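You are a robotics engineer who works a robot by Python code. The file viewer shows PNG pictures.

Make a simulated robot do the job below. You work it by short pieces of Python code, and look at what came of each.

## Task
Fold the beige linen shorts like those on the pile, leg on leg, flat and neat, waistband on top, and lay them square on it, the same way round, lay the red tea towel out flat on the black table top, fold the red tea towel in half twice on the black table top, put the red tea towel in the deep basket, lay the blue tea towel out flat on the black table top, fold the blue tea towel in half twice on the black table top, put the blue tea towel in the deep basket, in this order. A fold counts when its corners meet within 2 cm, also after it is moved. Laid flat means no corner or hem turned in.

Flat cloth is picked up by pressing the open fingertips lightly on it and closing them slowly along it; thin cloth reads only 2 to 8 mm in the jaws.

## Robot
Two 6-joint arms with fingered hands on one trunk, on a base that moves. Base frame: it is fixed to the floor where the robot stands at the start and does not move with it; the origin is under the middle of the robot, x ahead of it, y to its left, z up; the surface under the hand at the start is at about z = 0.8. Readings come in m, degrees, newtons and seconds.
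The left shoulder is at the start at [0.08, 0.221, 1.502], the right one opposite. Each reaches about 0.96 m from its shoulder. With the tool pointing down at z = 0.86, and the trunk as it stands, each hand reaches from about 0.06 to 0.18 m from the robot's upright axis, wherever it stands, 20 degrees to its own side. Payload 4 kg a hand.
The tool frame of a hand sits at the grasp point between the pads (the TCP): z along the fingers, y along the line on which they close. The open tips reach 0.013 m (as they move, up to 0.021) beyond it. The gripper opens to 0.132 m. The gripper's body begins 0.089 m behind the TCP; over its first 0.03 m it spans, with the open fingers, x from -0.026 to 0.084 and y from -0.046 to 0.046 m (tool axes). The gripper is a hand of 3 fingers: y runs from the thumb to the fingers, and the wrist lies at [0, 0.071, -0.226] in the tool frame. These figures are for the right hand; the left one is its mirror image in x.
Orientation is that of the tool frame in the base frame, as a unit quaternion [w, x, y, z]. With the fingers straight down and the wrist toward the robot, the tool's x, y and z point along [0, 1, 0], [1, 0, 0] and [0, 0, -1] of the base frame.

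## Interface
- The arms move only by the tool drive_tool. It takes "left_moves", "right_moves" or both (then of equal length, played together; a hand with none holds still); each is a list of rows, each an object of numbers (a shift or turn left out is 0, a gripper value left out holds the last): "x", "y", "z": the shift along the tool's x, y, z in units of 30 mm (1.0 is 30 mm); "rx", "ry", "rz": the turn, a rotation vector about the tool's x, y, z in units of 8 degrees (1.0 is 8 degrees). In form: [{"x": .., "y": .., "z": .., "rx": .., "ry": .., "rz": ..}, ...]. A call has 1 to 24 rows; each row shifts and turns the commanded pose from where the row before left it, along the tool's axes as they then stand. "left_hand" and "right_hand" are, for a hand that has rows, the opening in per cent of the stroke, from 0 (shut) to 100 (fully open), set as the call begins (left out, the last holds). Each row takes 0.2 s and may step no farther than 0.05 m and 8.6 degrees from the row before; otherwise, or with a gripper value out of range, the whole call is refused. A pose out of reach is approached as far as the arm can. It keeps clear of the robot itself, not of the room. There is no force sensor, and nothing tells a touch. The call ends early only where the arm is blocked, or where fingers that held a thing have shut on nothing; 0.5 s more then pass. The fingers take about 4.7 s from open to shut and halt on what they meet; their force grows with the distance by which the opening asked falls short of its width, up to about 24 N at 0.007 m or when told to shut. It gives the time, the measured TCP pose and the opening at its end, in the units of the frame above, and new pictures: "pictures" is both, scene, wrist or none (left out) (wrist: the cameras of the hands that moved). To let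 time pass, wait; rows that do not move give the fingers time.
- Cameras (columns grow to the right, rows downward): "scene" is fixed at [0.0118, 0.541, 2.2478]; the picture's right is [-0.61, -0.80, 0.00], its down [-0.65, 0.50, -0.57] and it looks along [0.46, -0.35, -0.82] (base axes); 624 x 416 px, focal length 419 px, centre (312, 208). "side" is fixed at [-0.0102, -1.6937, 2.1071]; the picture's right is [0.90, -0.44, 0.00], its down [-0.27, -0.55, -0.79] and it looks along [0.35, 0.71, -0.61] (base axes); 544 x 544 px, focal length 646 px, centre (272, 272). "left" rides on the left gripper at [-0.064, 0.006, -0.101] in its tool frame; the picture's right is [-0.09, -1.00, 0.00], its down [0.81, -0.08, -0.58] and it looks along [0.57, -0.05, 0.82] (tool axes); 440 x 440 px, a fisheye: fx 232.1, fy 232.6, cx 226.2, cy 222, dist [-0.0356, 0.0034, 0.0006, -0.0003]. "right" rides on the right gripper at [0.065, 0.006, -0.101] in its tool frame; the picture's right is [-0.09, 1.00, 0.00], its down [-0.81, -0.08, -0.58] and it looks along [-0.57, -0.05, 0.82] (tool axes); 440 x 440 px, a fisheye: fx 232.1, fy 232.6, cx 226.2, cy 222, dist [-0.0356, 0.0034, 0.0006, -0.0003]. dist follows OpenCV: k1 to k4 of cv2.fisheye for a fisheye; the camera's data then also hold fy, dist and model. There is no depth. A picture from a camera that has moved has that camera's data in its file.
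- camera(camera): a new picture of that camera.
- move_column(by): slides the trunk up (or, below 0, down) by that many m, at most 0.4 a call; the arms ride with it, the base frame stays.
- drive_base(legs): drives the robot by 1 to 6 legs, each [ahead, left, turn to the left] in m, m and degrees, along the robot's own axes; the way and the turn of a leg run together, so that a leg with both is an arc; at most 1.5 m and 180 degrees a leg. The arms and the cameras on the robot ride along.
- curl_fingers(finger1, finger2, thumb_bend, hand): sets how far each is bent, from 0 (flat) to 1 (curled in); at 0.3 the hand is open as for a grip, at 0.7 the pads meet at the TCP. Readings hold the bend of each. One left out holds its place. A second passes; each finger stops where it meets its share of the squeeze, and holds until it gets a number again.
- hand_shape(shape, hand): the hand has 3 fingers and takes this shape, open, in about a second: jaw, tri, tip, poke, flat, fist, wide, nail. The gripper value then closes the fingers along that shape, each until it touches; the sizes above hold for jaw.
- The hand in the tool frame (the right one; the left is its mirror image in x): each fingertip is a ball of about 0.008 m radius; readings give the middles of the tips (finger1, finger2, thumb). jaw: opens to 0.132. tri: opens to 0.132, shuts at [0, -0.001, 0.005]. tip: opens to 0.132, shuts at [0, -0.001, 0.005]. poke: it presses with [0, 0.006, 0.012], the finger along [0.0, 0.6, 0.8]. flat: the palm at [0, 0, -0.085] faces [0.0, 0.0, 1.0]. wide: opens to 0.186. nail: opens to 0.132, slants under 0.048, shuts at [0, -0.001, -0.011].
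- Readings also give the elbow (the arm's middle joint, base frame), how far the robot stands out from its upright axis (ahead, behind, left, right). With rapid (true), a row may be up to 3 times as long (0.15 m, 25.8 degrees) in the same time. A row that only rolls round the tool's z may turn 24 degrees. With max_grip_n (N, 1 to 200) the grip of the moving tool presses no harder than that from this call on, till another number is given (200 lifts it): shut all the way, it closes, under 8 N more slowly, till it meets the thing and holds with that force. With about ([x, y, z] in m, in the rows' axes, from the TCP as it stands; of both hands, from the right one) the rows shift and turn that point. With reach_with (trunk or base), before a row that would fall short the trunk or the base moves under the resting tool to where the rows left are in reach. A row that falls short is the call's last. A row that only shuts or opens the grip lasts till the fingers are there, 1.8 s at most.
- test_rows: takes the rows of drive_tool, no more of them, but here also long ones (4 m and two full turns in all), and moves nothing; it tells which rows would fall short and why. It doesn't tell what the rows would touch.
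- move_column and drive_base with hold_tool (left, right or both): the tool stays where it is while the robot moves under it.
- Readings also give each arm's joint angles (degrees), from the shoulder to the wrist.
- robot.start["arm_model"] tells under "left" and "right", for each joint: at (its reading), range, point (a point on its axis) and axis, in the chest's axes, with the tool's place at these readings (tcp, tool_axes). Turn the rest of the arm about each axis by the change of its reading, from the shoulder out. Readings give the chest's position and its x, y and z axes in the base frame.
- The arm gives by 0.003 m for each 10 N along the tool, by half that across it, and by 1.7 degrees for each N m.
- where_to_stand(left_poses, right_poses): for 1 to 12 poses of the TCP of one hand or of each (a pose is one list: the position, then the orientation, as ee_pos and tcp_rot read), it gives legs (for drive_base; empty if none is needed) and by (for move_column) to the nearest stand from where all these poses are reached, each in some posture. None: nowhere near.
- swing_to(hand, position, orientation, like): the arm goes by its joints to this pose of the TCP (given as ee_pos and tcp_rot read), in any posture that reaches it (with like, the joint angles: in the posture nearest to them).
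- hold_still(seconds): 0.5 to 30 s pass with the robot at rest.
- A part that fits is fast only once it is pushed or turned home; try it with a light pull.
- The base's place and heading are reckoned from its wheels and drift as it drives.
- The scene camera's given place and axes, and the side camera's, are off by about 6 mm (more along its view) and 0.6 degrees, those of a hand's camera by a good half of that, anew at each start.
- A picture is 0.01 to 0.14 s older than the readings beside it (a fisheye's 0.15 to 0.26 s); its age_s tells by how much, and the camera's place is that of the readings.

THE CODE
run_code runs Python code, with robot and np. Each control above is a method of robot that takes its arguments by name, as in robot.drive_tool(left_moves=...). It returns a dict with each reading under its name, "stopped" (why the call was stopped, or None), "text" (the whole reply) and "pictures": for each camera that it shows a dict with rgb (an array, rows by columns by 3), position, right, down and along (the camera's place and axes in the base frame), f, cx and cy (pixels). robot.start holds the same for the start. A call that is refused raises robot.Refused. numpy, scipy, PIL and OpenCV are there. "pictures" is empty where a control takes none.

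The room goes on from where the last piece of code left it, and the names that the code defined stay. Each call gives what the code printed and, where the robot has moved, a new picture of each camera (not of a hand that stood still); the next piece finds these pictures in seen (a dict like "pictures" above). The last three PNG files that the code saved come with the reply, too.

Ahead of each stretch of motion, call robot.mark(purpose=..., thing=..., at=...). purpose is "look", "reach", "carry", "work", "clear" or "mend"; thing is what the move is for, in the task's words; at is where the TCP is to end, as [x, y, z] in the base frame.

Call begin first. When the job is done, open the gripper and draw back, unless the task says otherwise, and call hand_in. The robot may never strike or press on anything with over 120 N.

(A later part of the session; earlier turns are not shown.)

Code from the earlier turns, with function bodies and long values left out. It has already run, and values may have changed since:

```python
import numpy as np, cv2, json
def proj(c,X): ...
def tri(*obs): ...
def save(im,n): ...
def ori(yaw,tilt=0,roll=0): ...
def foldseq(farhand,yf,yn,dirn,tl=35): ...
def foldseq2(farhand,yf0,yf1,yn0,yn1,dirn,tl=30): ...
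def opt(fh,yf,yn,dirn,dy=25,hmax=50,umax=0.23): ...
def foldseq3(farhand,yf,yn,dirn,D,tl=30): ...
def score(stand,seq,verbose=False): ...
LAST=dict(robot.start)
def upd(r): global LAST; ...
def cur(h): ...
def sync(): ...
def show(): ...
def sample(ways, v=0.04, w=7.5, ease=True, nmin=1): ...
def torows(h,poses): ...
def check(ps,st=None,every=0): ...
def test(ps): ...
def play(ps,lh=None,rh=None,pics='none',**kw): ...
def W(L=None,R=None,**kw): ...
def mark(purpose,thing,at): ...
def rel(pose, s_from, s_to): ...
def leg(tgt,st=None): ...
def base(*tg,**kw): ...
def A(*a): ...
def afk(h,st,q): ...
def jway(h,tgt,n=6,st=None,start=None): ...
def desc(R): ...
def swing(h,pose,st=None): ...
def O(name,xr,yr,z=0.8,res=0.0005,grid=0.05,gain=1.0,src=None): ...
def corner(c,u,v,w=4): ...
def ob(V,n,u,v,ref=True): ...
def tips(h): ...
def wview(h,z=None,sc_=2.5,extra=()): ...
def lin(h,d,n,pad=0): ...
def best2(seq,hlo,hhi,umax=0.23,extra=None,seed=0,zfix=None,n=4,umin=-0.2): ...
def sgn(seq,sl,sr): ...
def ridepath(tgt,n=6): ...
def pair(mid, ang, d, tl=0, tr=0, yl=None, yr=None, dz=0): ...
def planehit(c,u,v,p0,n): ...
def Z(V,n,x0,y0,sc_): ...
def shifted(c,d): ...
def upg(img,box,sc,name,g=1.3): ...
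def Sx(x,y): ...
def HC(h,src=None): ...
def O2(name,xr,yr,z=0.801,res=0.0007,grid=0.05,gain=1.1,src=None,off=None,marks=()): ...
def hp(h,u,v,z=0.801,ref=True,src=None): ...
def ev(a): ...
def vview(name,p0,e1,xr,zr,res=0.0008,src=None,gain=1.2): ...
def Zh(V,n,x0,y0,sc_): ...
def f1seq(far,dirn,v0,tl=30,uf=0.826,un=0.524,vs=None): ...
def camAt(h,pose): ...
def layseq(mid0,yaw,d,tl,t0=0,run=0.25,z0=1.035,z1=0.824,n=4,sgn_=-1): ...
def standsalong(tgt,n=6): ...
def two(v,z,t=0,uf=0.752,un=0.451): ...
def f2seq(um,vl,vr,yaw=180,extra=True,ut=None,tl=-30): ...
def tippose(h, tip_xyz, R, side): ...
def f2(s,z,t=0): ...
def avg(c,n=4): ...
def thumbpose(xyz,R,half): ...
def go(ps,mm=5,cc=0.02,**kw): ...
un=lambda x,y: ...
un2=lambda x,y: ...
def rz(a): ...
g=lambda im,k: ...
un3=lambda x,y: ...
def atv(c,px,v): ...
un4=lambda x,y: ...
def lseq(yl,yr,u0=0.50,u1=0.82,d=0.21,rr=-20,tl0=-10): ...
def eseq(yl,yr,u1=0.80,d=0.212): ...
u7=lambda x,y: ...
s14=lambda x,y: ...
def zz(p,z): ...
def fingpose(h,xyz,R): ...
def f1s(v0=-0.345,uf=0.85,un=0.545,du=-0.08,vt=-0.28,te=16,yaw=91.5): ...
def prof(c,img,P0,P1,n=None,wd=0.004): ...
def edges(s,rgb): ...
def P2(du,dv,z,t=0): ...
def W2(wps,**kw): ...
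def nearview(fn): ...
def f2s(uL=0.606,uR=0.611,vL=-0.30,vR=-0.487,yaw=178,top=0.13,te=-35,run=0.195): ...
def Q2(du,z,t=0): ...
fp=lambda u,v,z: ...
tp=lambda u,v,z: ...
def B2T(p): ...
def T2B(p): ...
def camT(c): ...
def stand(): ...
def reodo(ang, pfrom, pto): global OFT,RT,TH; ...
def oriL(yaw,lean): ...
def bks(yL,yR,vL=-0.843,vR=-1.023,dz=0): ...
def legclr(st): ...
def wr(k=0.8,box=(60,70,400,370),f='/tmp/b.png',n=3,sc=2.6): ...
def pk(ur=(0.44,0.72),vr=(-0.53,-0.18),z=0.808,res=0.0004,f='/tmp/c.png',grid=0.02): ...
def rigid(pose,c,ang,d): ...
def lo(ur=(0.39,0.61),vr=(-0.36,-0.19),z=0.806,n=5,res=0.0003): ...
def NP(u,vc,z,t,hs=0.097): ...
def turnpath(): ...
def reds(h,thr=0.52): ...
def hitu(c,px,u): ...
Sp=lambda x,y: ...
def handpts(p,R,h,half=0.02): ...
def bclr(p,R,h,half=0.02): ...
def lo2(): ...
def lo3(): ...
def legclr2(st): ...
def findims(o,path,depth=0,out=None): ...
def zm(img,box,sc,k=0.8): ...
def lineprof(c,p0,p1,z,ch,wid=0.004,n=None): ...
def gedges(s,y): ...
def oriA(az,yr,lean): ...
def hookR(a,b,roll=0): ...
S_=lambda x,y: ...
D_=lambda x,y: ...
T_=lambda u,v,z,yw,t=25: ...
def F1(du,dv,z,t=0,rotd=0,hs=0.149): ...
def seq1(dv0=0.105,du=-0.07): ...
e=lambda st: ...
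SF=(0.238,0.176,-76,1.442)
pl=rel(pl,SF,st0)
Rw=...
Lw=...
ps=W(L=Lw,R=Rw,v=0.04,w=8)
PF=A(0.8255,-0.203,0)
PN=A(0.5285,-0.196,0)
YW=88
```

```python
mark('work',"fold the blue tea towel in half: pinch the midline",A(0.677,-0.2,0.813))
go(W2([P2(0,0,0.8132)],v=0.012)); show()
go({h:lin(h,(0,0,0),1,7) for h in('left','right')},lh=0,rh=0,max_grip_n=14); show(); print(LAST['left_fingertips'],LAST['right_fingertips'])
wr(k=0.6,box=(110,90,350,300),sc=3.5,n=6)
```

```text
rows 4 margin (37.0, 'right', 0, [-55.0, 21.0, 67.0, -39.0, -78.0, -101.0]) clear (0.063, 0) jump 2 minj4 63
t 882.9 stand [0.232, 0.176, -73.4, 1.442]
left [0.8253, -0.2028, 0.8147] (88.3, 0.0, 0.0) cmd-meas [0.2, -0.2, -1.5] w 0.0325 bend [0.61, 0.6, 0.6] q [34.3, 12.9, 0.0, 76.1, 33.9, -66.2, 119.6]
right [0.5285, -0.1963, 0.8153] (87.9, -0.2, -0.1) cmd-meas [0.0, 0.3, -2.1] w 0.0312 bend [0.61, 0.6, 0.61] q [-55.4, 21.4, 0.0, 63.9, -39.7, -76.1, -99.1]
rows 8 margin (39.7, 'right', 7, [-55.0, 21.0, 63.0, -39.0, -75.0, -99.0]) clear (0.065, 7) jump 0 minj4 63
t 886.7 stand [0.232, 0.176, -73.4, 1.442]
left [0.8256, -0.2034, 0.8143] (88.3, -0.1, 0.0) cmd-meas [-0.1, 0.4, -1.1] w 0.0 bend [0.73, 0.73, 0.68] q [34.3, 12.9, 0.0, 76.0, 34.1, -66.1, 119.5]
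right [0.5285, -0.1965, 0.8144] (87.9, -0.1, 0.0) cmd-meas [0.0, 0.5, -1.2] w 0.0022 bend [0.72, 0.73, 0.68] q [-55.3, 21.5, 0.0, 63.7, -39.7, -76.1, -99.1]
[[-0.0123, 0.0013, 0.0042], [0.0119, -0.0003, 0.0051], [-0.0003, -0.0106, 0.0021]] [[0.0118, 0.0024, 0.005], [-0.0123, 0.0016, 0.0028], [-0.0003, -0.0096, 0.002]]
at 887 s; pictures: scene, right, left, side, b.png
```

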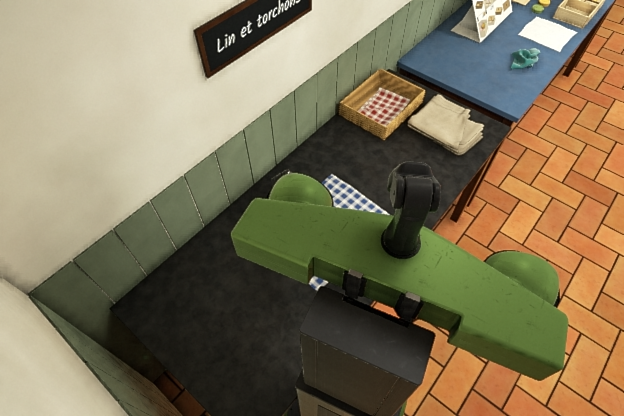

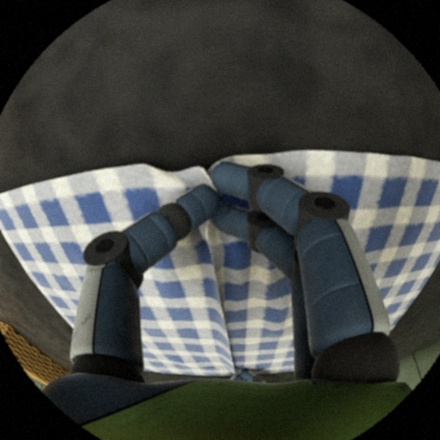

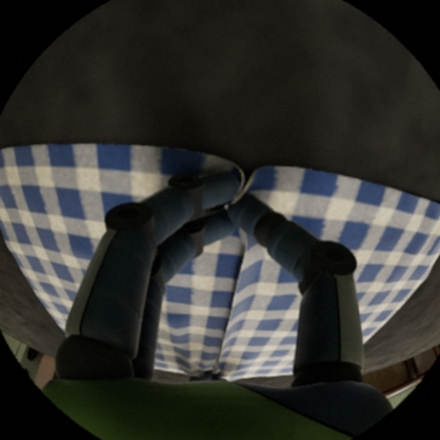

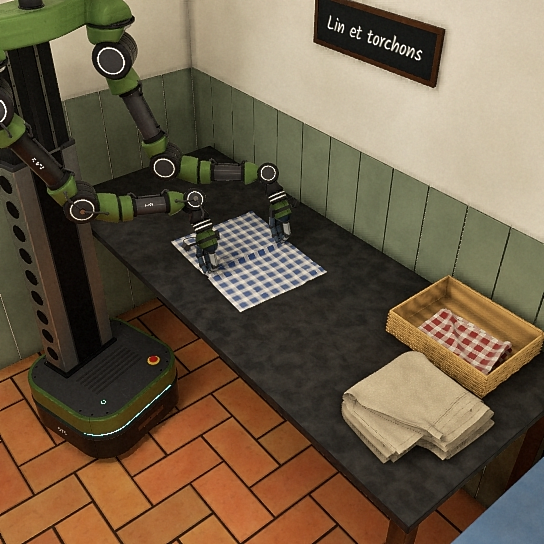

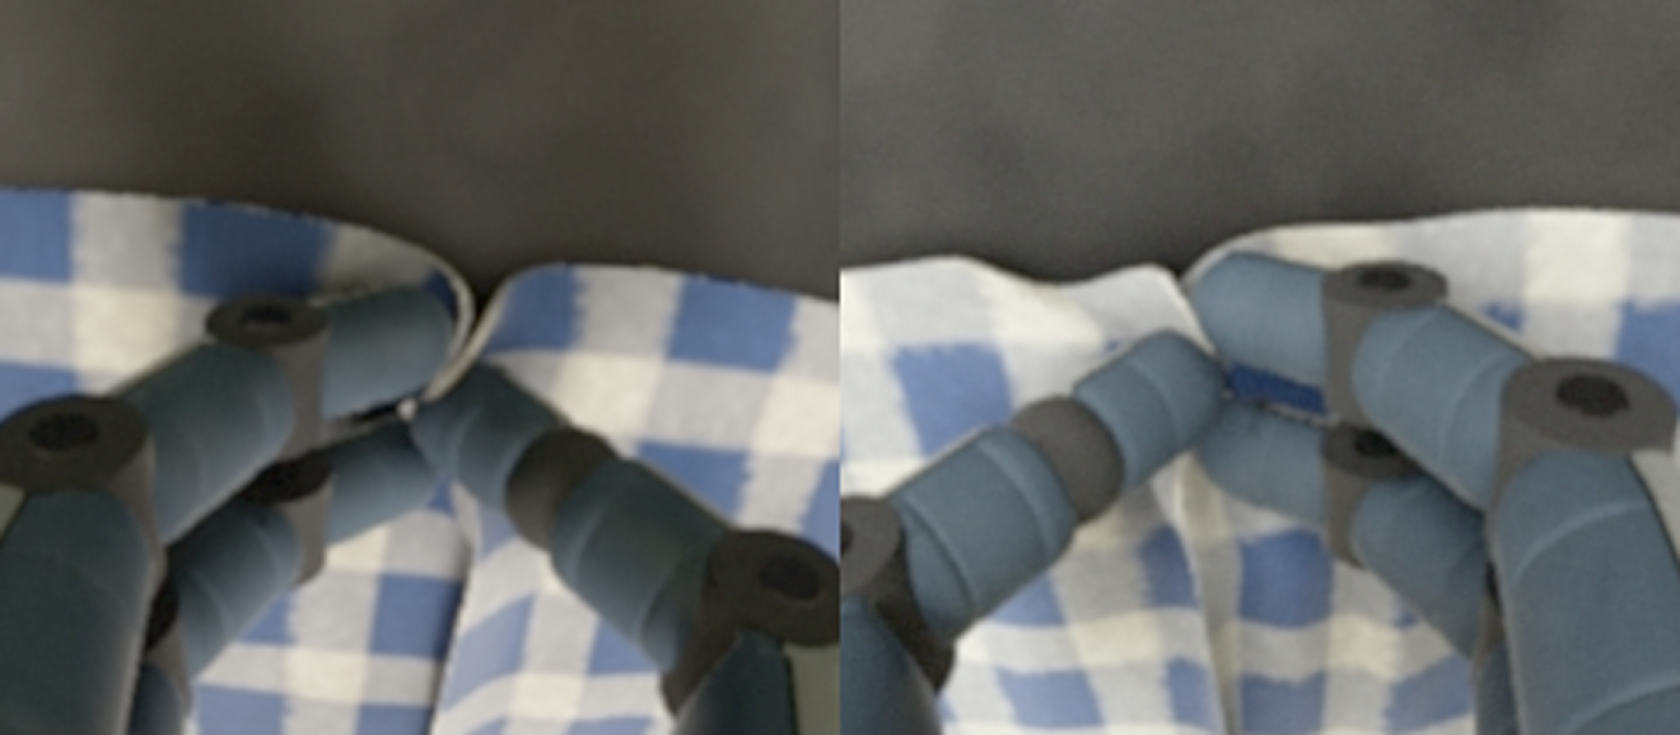

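```python
save(np.vstack([O2('left',(0.78,0.88),(-0.36,-0.06),z=0.8015,res=0.0002,grid=0.01),O2('right',(0.48,0.58),(-0.36,-0.06),z=0.8015,res=0.0002,grid=0.01)]),'/tmp/a.png')
avg('side',8); save(O2('side',(0.45,0.92),(-0.53,0.1),res=0.0007),'/tmp/c.png')
```

```text
at 887 s; pictures: a.png, c.png
```

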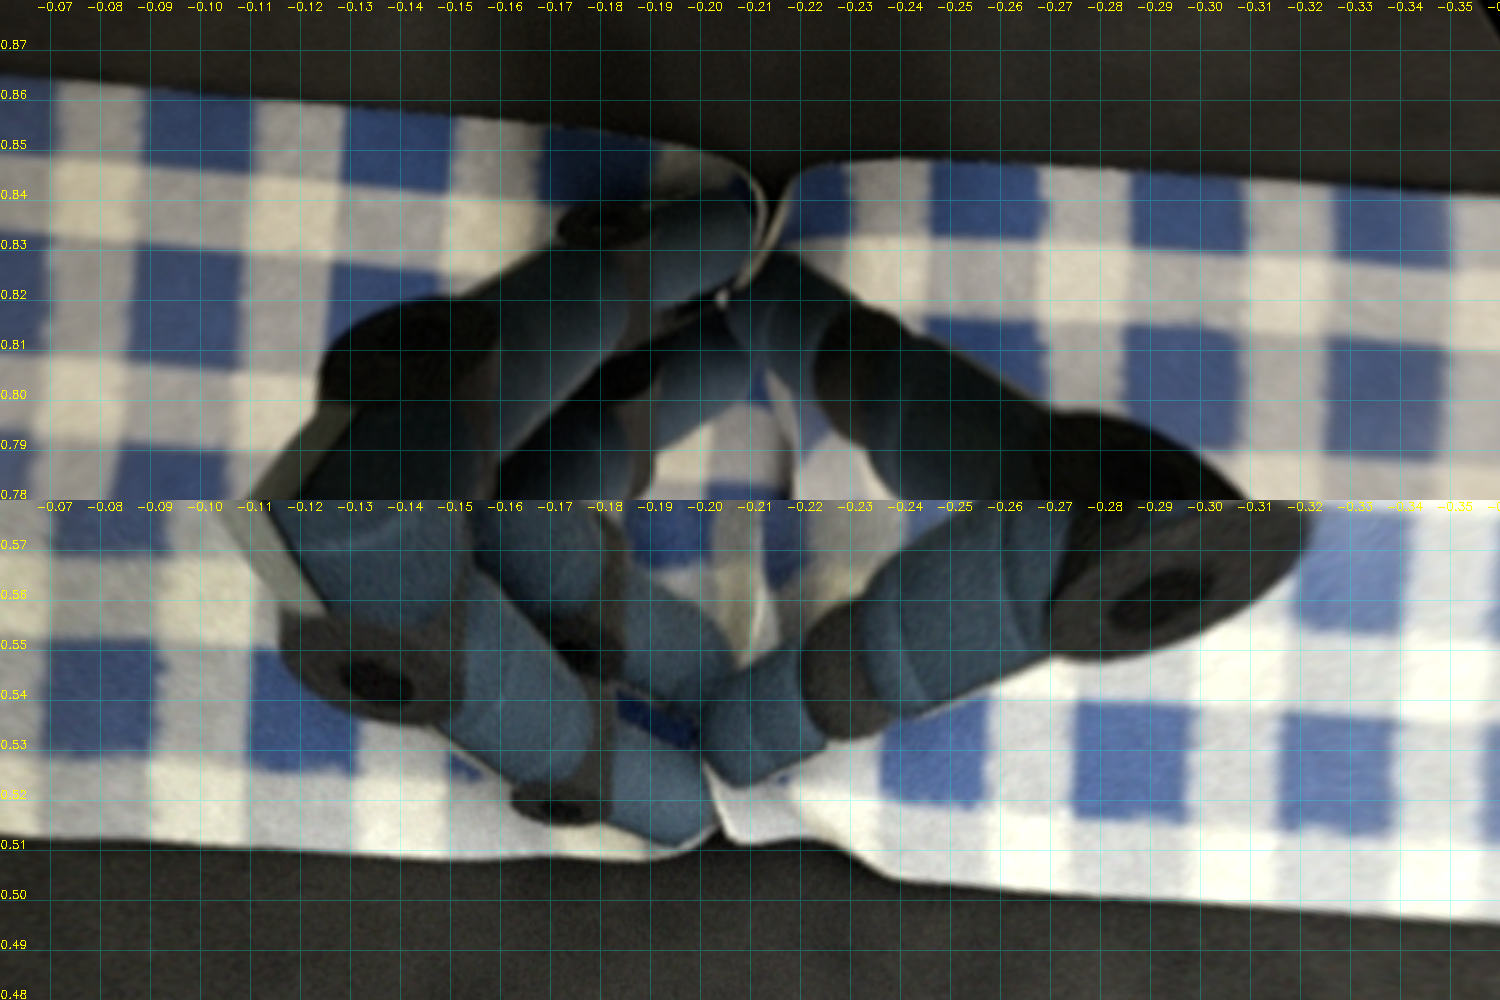

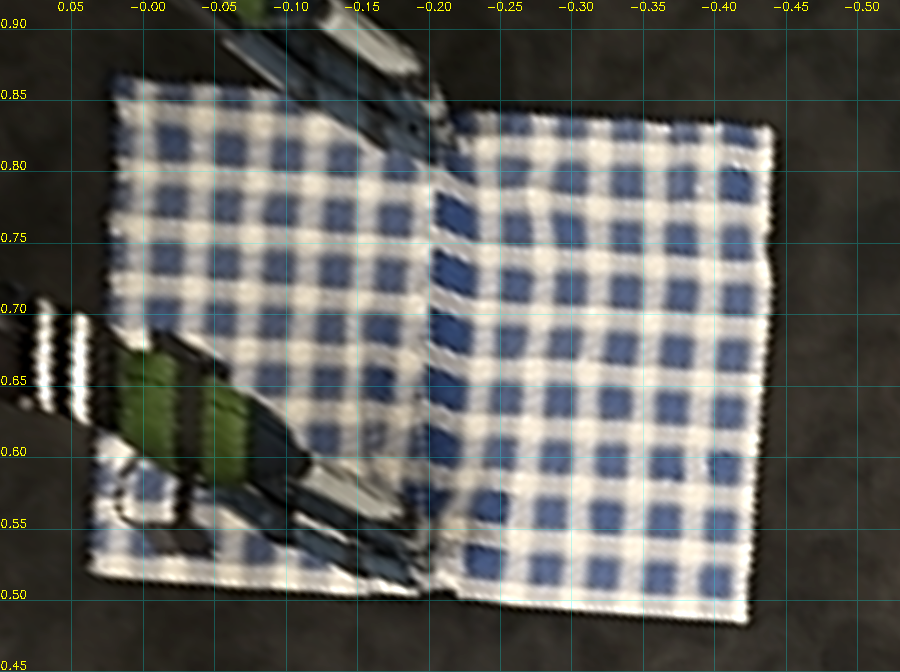

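```python
def P3(du,dv,z,t=0,rd=0):
    c=(PF+PN)/2
    return tuple(rigid(p,c[:2],rd,(du,dv,z)) for p in ((PF,ori(YW,t)),(PN,ori(YW,t))))
mark('work',"fold the blue tea towel in half: lift the midline",A(0.62,-0.115,1.06))
print(round(score(stand(),[P3(-0.055,0.088,1.062,-10,1.5),P3(-0.055,0.01,1.029,-4,1.5),P3(-0.055,-0.18,0.828,16,1.5)],True),1))
go(W2([P3(-0.005,0.008,0.875,-1)],v=0.014)); show()
wr(k=0.6,box=(60,60,400,380),sc=2.4,n=4)
```

```text
{'left': [45.0, 4.0, 128.0, 43.0, -100.0, 138.0], 'right': [-68.0, 15.0, 112.0, -54.0, -110.0, -123.0]} clr 0.020
{'left': [32.0, 10.0, 116.0, 32.0, -93.0, 142.0], 'right': [-56.0, 16.0, 106.0, -42.0, -103.0, -125.0]} clr 0.095
{'left': [13.0, 51.0, 15.0, 16.0, -46.0, 141.0], 'right': [-30.0, 39.0, 38.0, -19.0, -62.0, -126.0]} clr 0.149
-16.5
rows 6 margin (30.3, 'right', 5, [-56.0, 19.0, 77.0, -39.0, -85.0, -105.0]) clear (0.059, 4) jump 3 minj4 65
t 888.6 stand [0.232, 0.176, -73.4, 1.442]
left [0.8207, -0.1946, 0.8747] (88.1, -0.7, 0.1) cmd-meas [-0.2, -0.4, 0.3] w 0.0 bend [0.72, 0.74, 0.69] q [35.0, 10.8, 0.0, 88.9, 32.9, -75.2, 125.0]
right [0.5234, -0.1883, 0.8748] (87.9, -0.8, 0.1) cmd-meas [0.1, 0.3, 0.2] w 0.0014 bend [0.72, 0.74, 0.68] q [-56.4, 19.0, 0.0, 77.5, -39.4, -85.2, -105.5]
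at 889 s; pictures: scene, right, left, side, b.png
```

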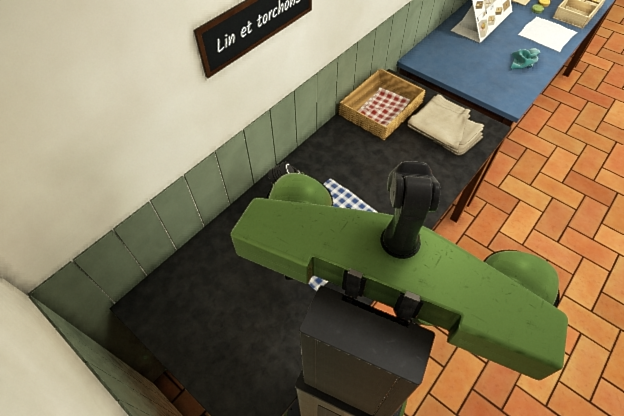

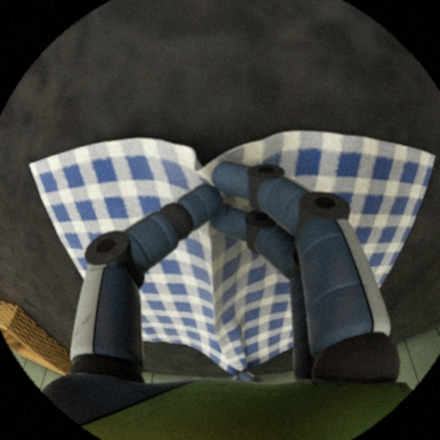

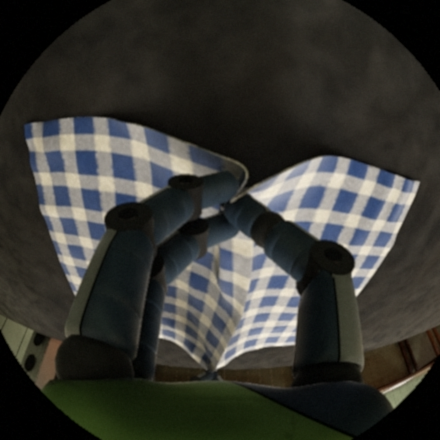

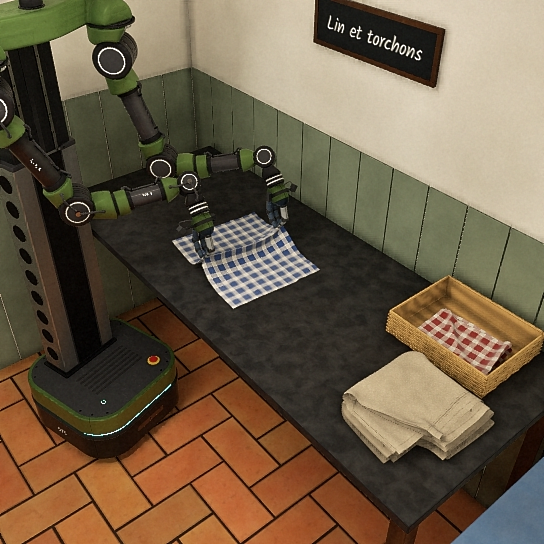

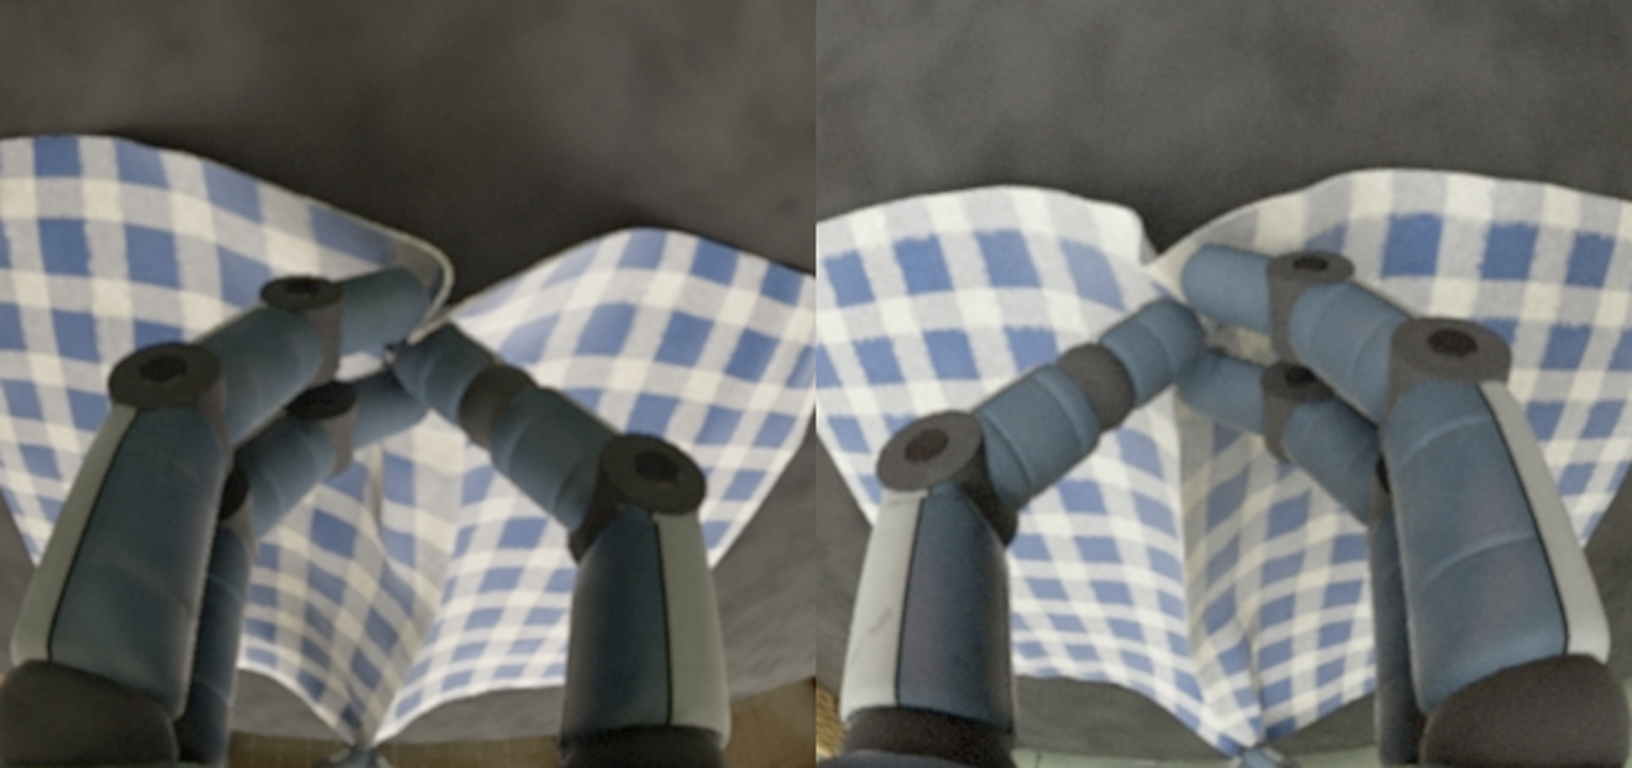

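```python
PF=PF+A(0.0015,0,0); PN=PN-A(0.0015,0,0)
D0=0.09
print(round(score(stand(),[P3(-0.06,D0,1.06,-10,1.5),P3(-0.068,D0-0.266,0.828,16,1.5)],True),1))
ps=W2([P3(-0.028,0.042,0.97,-5,0.7),P3(-0.06,D0,1.06,-11,1.5)],v=0.022)
go(ps,mm=3,cc=0.015); upd(robot.hold_still(seconds=1.0)); show()
wr(k=0.7,box=(60,20,400,400),sc=2.2,n=4)
avg('side',8); q=proj(camT(seen['side']),A(0.62,-0.11,0.95)).astype(int)
save(zm(seen['side']['rgb'],(q[0]-75,q[1]-65,q[0]+75,q[1]+70),7,0.8),'/tmp/c.png')
```

```text
{'left': [45.0, 3.0, 128.0, 43.0, -99.0, 138.0], 'right': [-69.0, 14.0, 113.0, -54.0, -111.0, -123.0]} clr 0.020
{'left': [12.0, 44.0, 29.0, 14.0, -53.0, 144.0], 'right': [-29.0, 35.0, 45.0, -19.0, -64.0, -128.0]} clr 0.149
-2.7
rows 12 margin (4.9, 'right', 11, [-69.0, 14.0, 113.0, -55.0, -110.0, -122.0]) clear (0.017, 11) jump 4 minj4 79
t 892.8 stand [0.232, 0.176, -73.4, 1.442]
left [0.7672, -0.1093, 1.0596] (89.4, -10.6, 0.0) cmd-meas [-0.2, 0.2, 0.4] w 0.0 bend [0.72, 0.74, 0.69] q [45.6, 3.0, 0.0, 128.8, 44.2, -99.1, 137.8]
right [0.4671, -0.1104, 1.0597] (89.4, -11.2, -0.1) cmd-meas [-0.1, 0.4, 0.3] w 0.0014 bend [0.72, 0.74, 0.68] q [-69.3, 14.3, 0.0, 113.6, -55.9, -110.3, -122.7]
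at 893 s; pictures: scene, right, left, side, b.png, c.png
```

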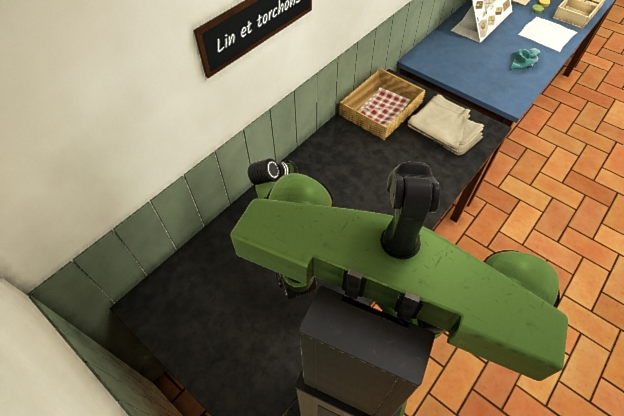

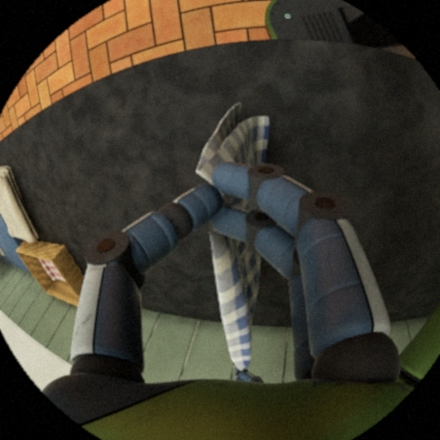

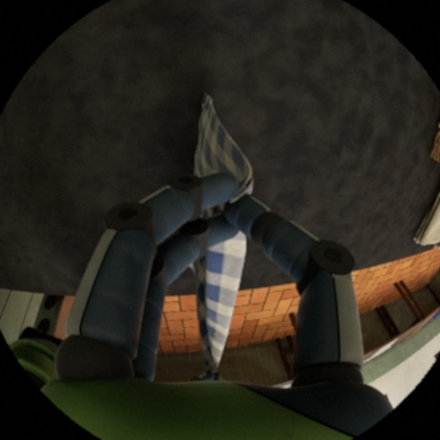

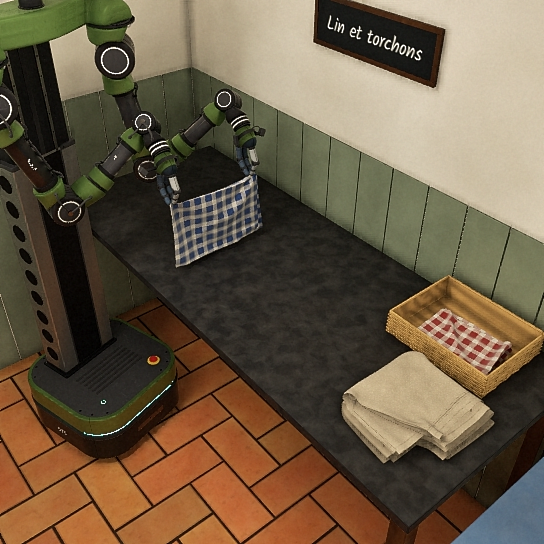

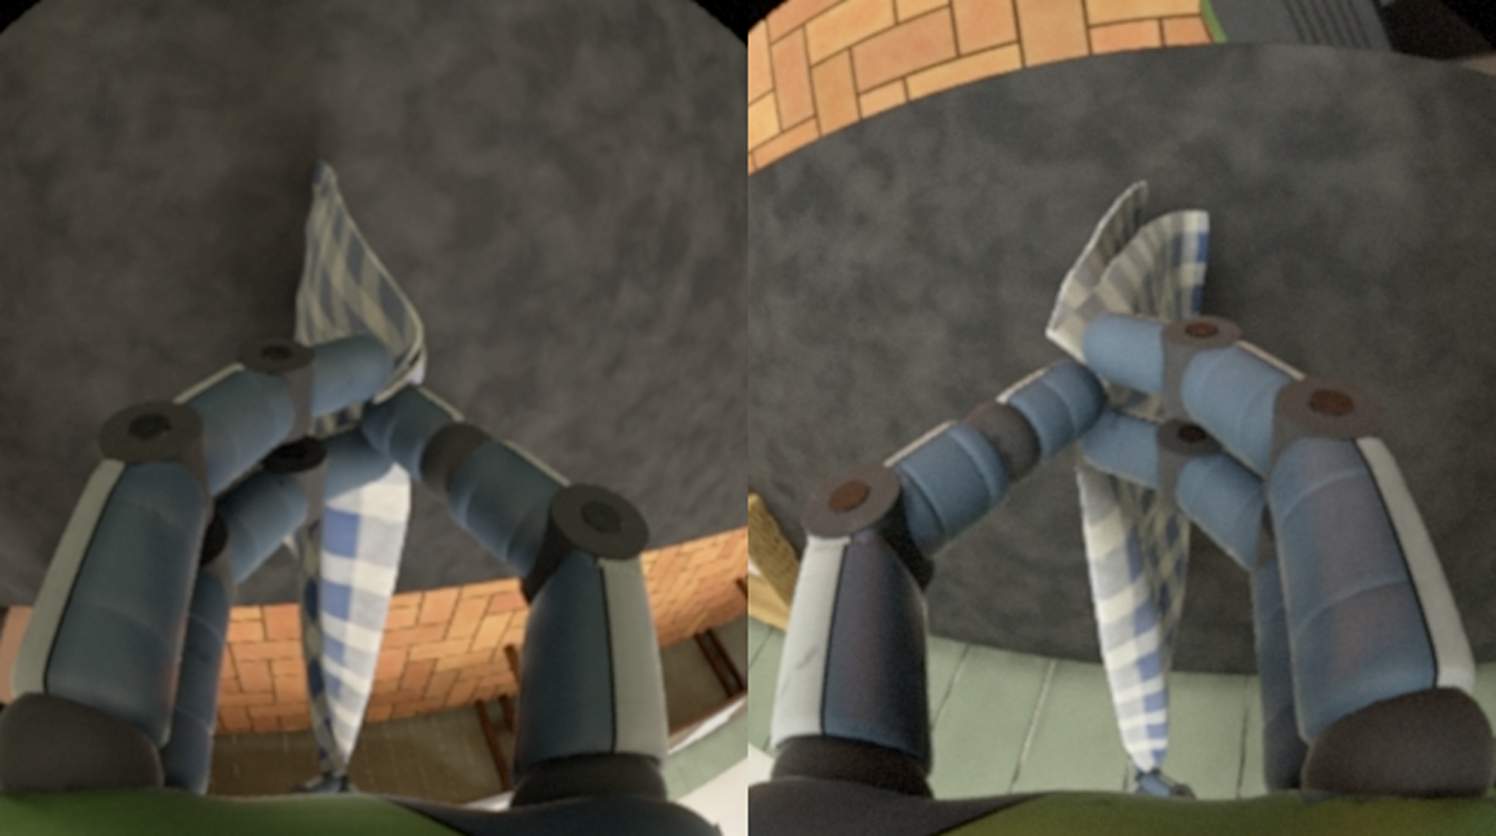

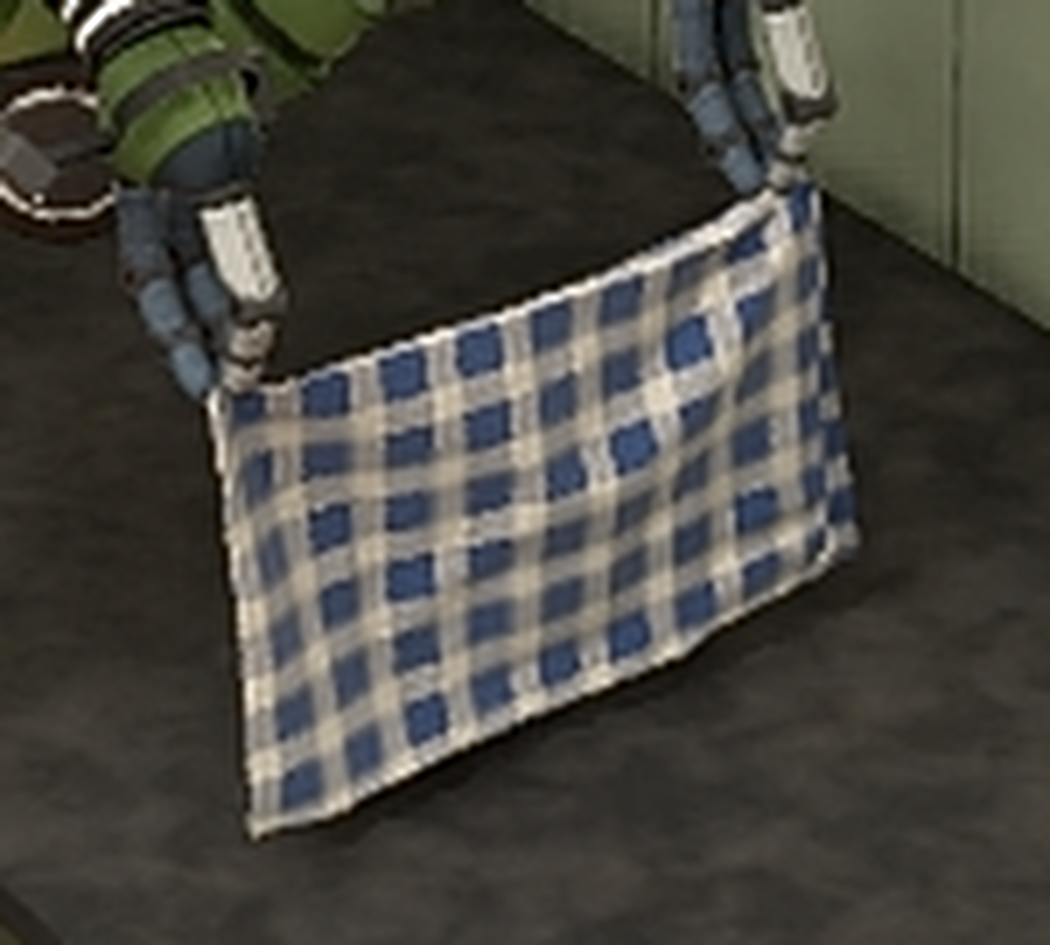

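```python
cD=camT(seen['side'])
print(tri((HC('right'),240.5,102.7),(cD,q[0]-75+252/7-.5,q[1]-65+838/7-.5)),tri((HC('left'),320/2.2+60,160/2.2+20),(cD,q[0]-75+857/7-.5,q[1]-65+545/7-.5)))
ps=W2([P3(-0.061,D0-0.03,1.048,-8,1.5),P3(-0.062,D0-0.075,1.028,-4,1.5),P3(-0.064,D0-0.155,0.955,4,1.5),P3(-0.067,D0-0.235,0.868,12,1.5),P3(-0.068,D0-0.266,0.828,16,1.5)],v=0.02)
check(ps)
```

```text
(array([ 0.4405247 , -0.13092215,  0.82236243]), [0.0023, 0.0023]) (array([ 0.81024204, -0.11990382,  0.82760547]), [0.0012, 0.0012])
rows 20 margin (5.6, 'right', 0, [-67.0, 14.0, 113.0, -53.0, -109.0, -123.0]) clear (0.028, 0) jump 10 minj4 29
at 893 s; pictures: none, as the robot has not moved
```

```python
ps=W2([P3(-0.061,D0-0.03,1.044,-8,1.5),P3(-0.062,D0-0.075,1.023,-4,1.5),P3(-0.064,D0-0.155,0.952,4,1.5),P3(-0.067,D0-0.235,0.866,12,1.5),P3(-0.068,D0-0.266,0.828,16,1.5)],v=0.02)
mark('work',"fold the blue tea towel in half: lay it down",A(0.609,-0.375,0.828))
go(ps); show()
wr(k=0.7,box=(0,20,440,400),sc=1.9,n=4)
avg('side',8); avg('scene',8)
save(np.hstack([O2('scene',(0.40,0.84),(-0.43,-0.06),z=0.803,res=0.0005),O2('side',(0.40,0.84),(-0.43,-0.06),z=0.803,res=0.0005)]),'/tmp/c.png')
```

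```text
rows 20 margin (5.7, 'right', 0, [-68.0, 14.0, 113.0, -54.0, -109.0, -122.0]) clear (0.028, 0) jump 10 minj4 29
t 898.6 stand [0.232, 0.176, -73.4, 1.442]
left [0.7591, -0.3759, 0.8281] (89.5, 15.8, 0.0) cmd-meas [-0.1, 0.8, -0.1] w 0.0 bend [0.72, 0.74, 0.69] q [12.2, 42.1, 0.0, 33.5, 14.4, -54.8, 144.4]
right [0.4595, -0.3766, 0.8279] (89.4, 15.8, -0.1) cmd-meas [-0.6, 0.6, 0.1] w 0.0013 bend [0.72, 0.74, 0.69] q [-29.2, 34.3, 0.0, 47.4, -19.0, -65.4, -128.1]
at 899 s; pictures: scene, right, left, side, b.png, c.png
```

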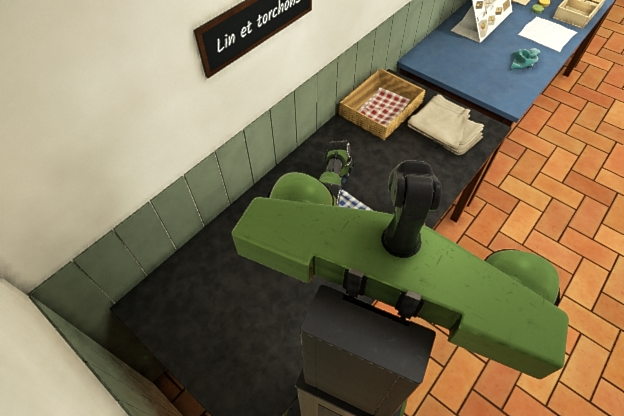

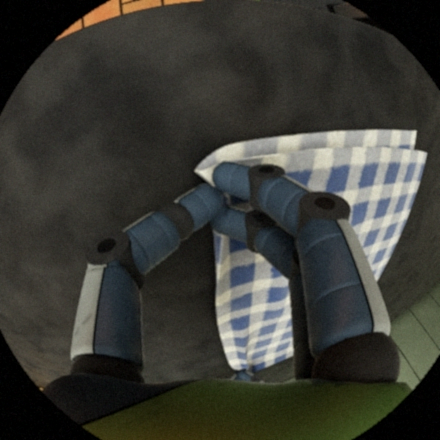

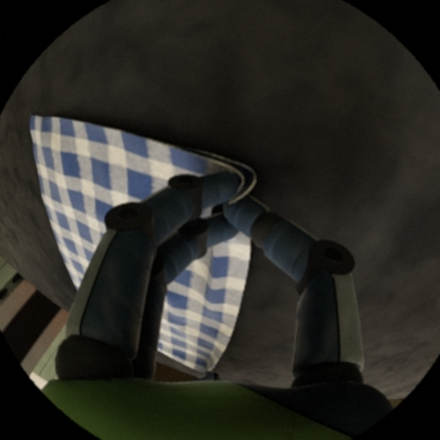

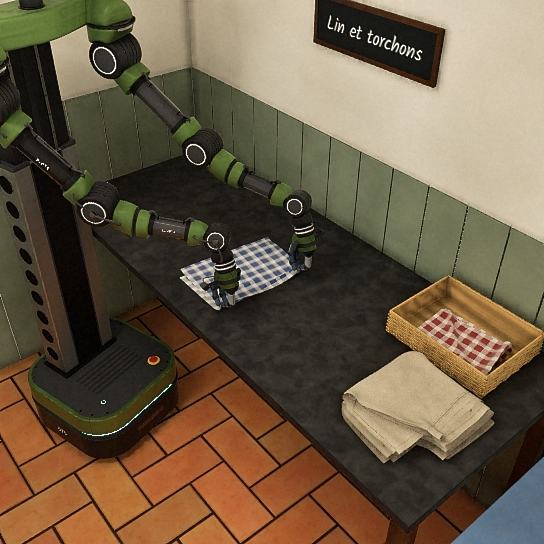

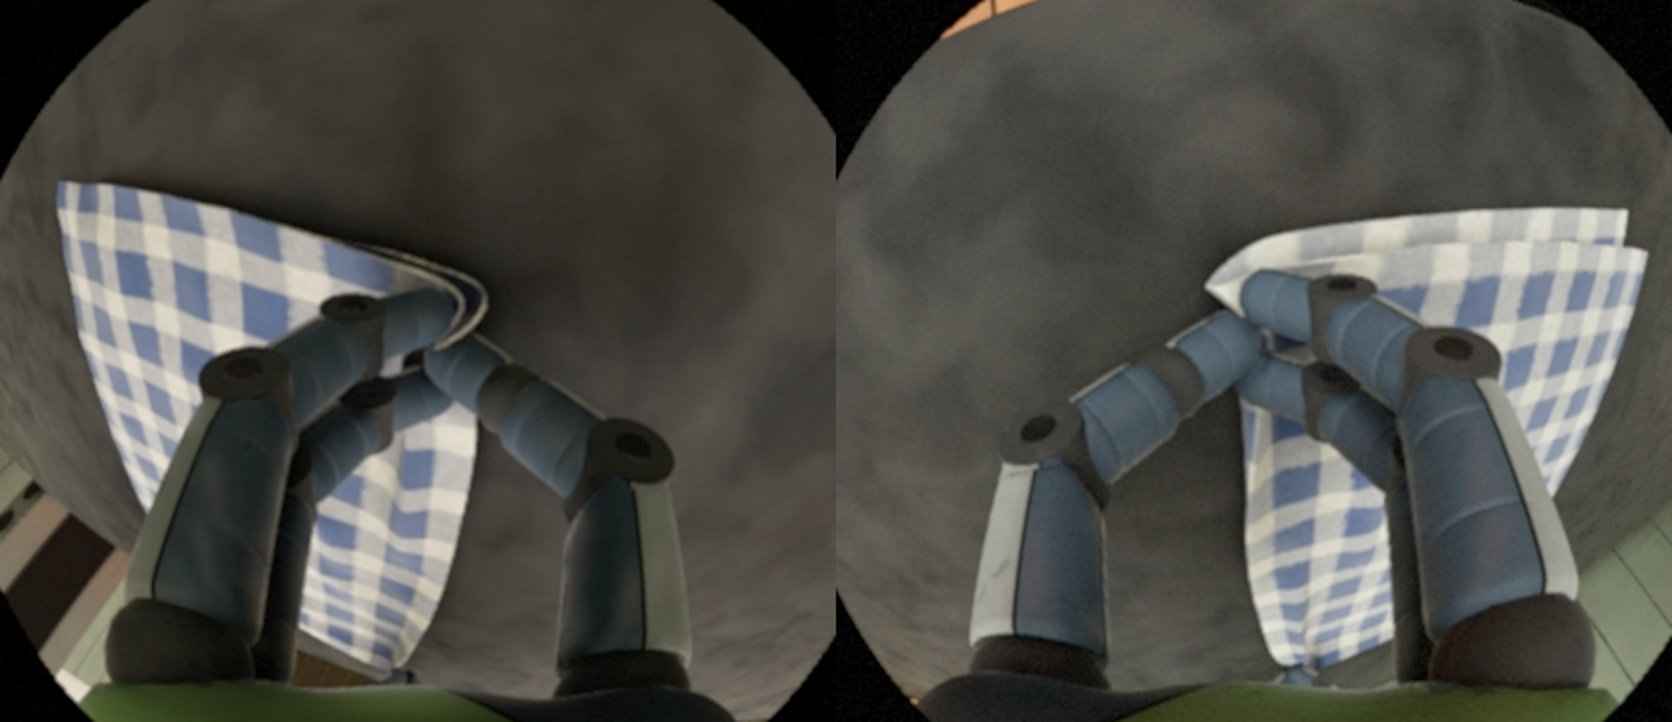

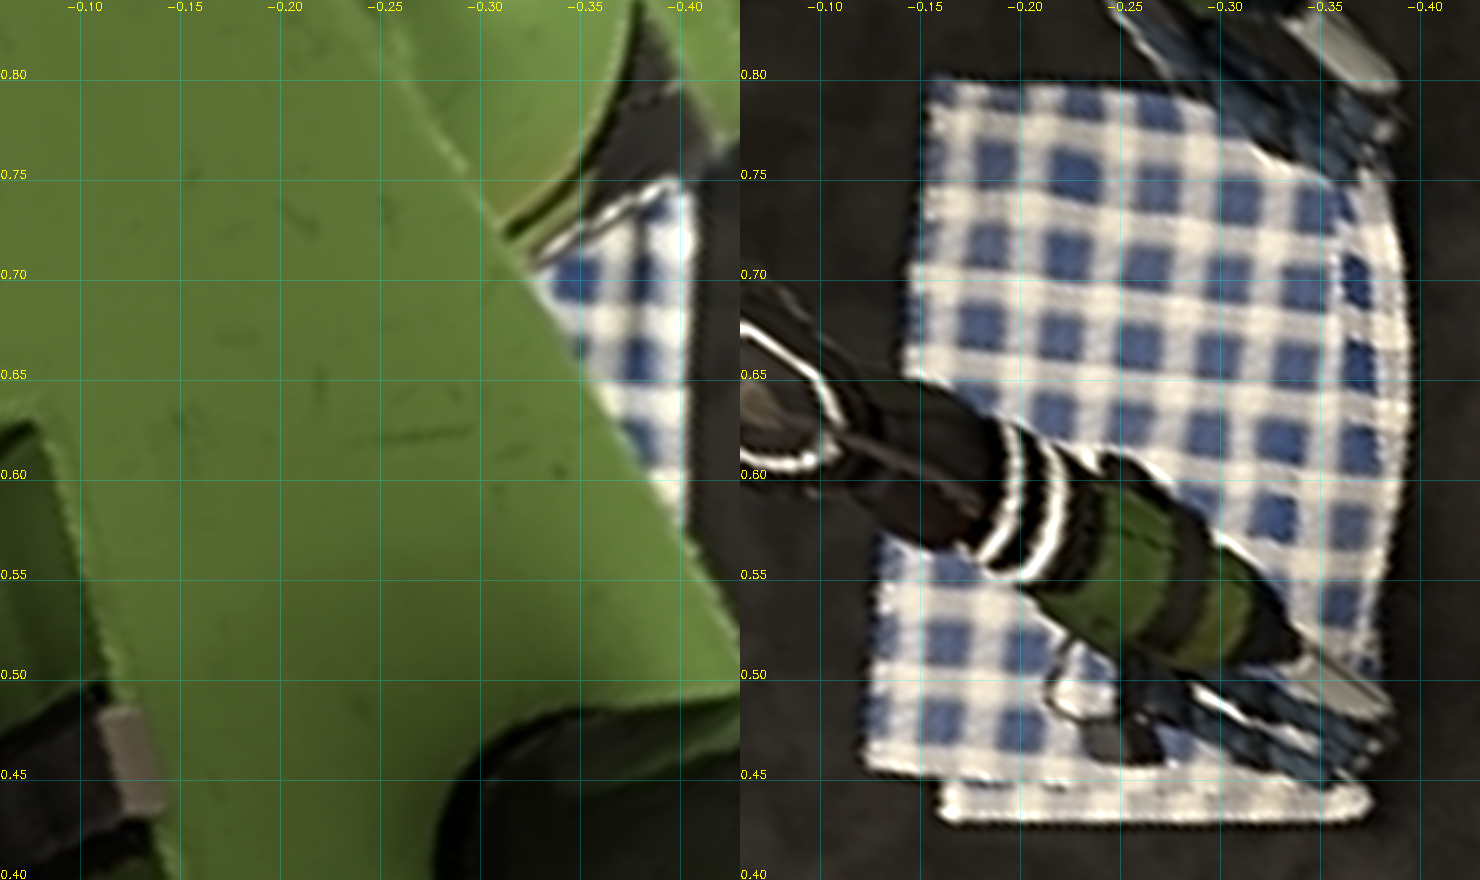

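```python
avg('right',10); avg('left',10)
save(np.vstack([O2('left',(0.72,0.83),(-0.41,-0.10),z=0.803,res=0.0002,grid=0.01,gain=1.5),O2('right',(0.41,0.52),(-0.41,-0.10),z=0.803,res=0.0002,grid=0.01)]),'/tmp/a.png')
save(zm(seen['right']['rgb'],(180,110,440,240),6,0.8),'/tmp/b.png')
```

```text
at 899 s; pictures: a.png, b.png
```

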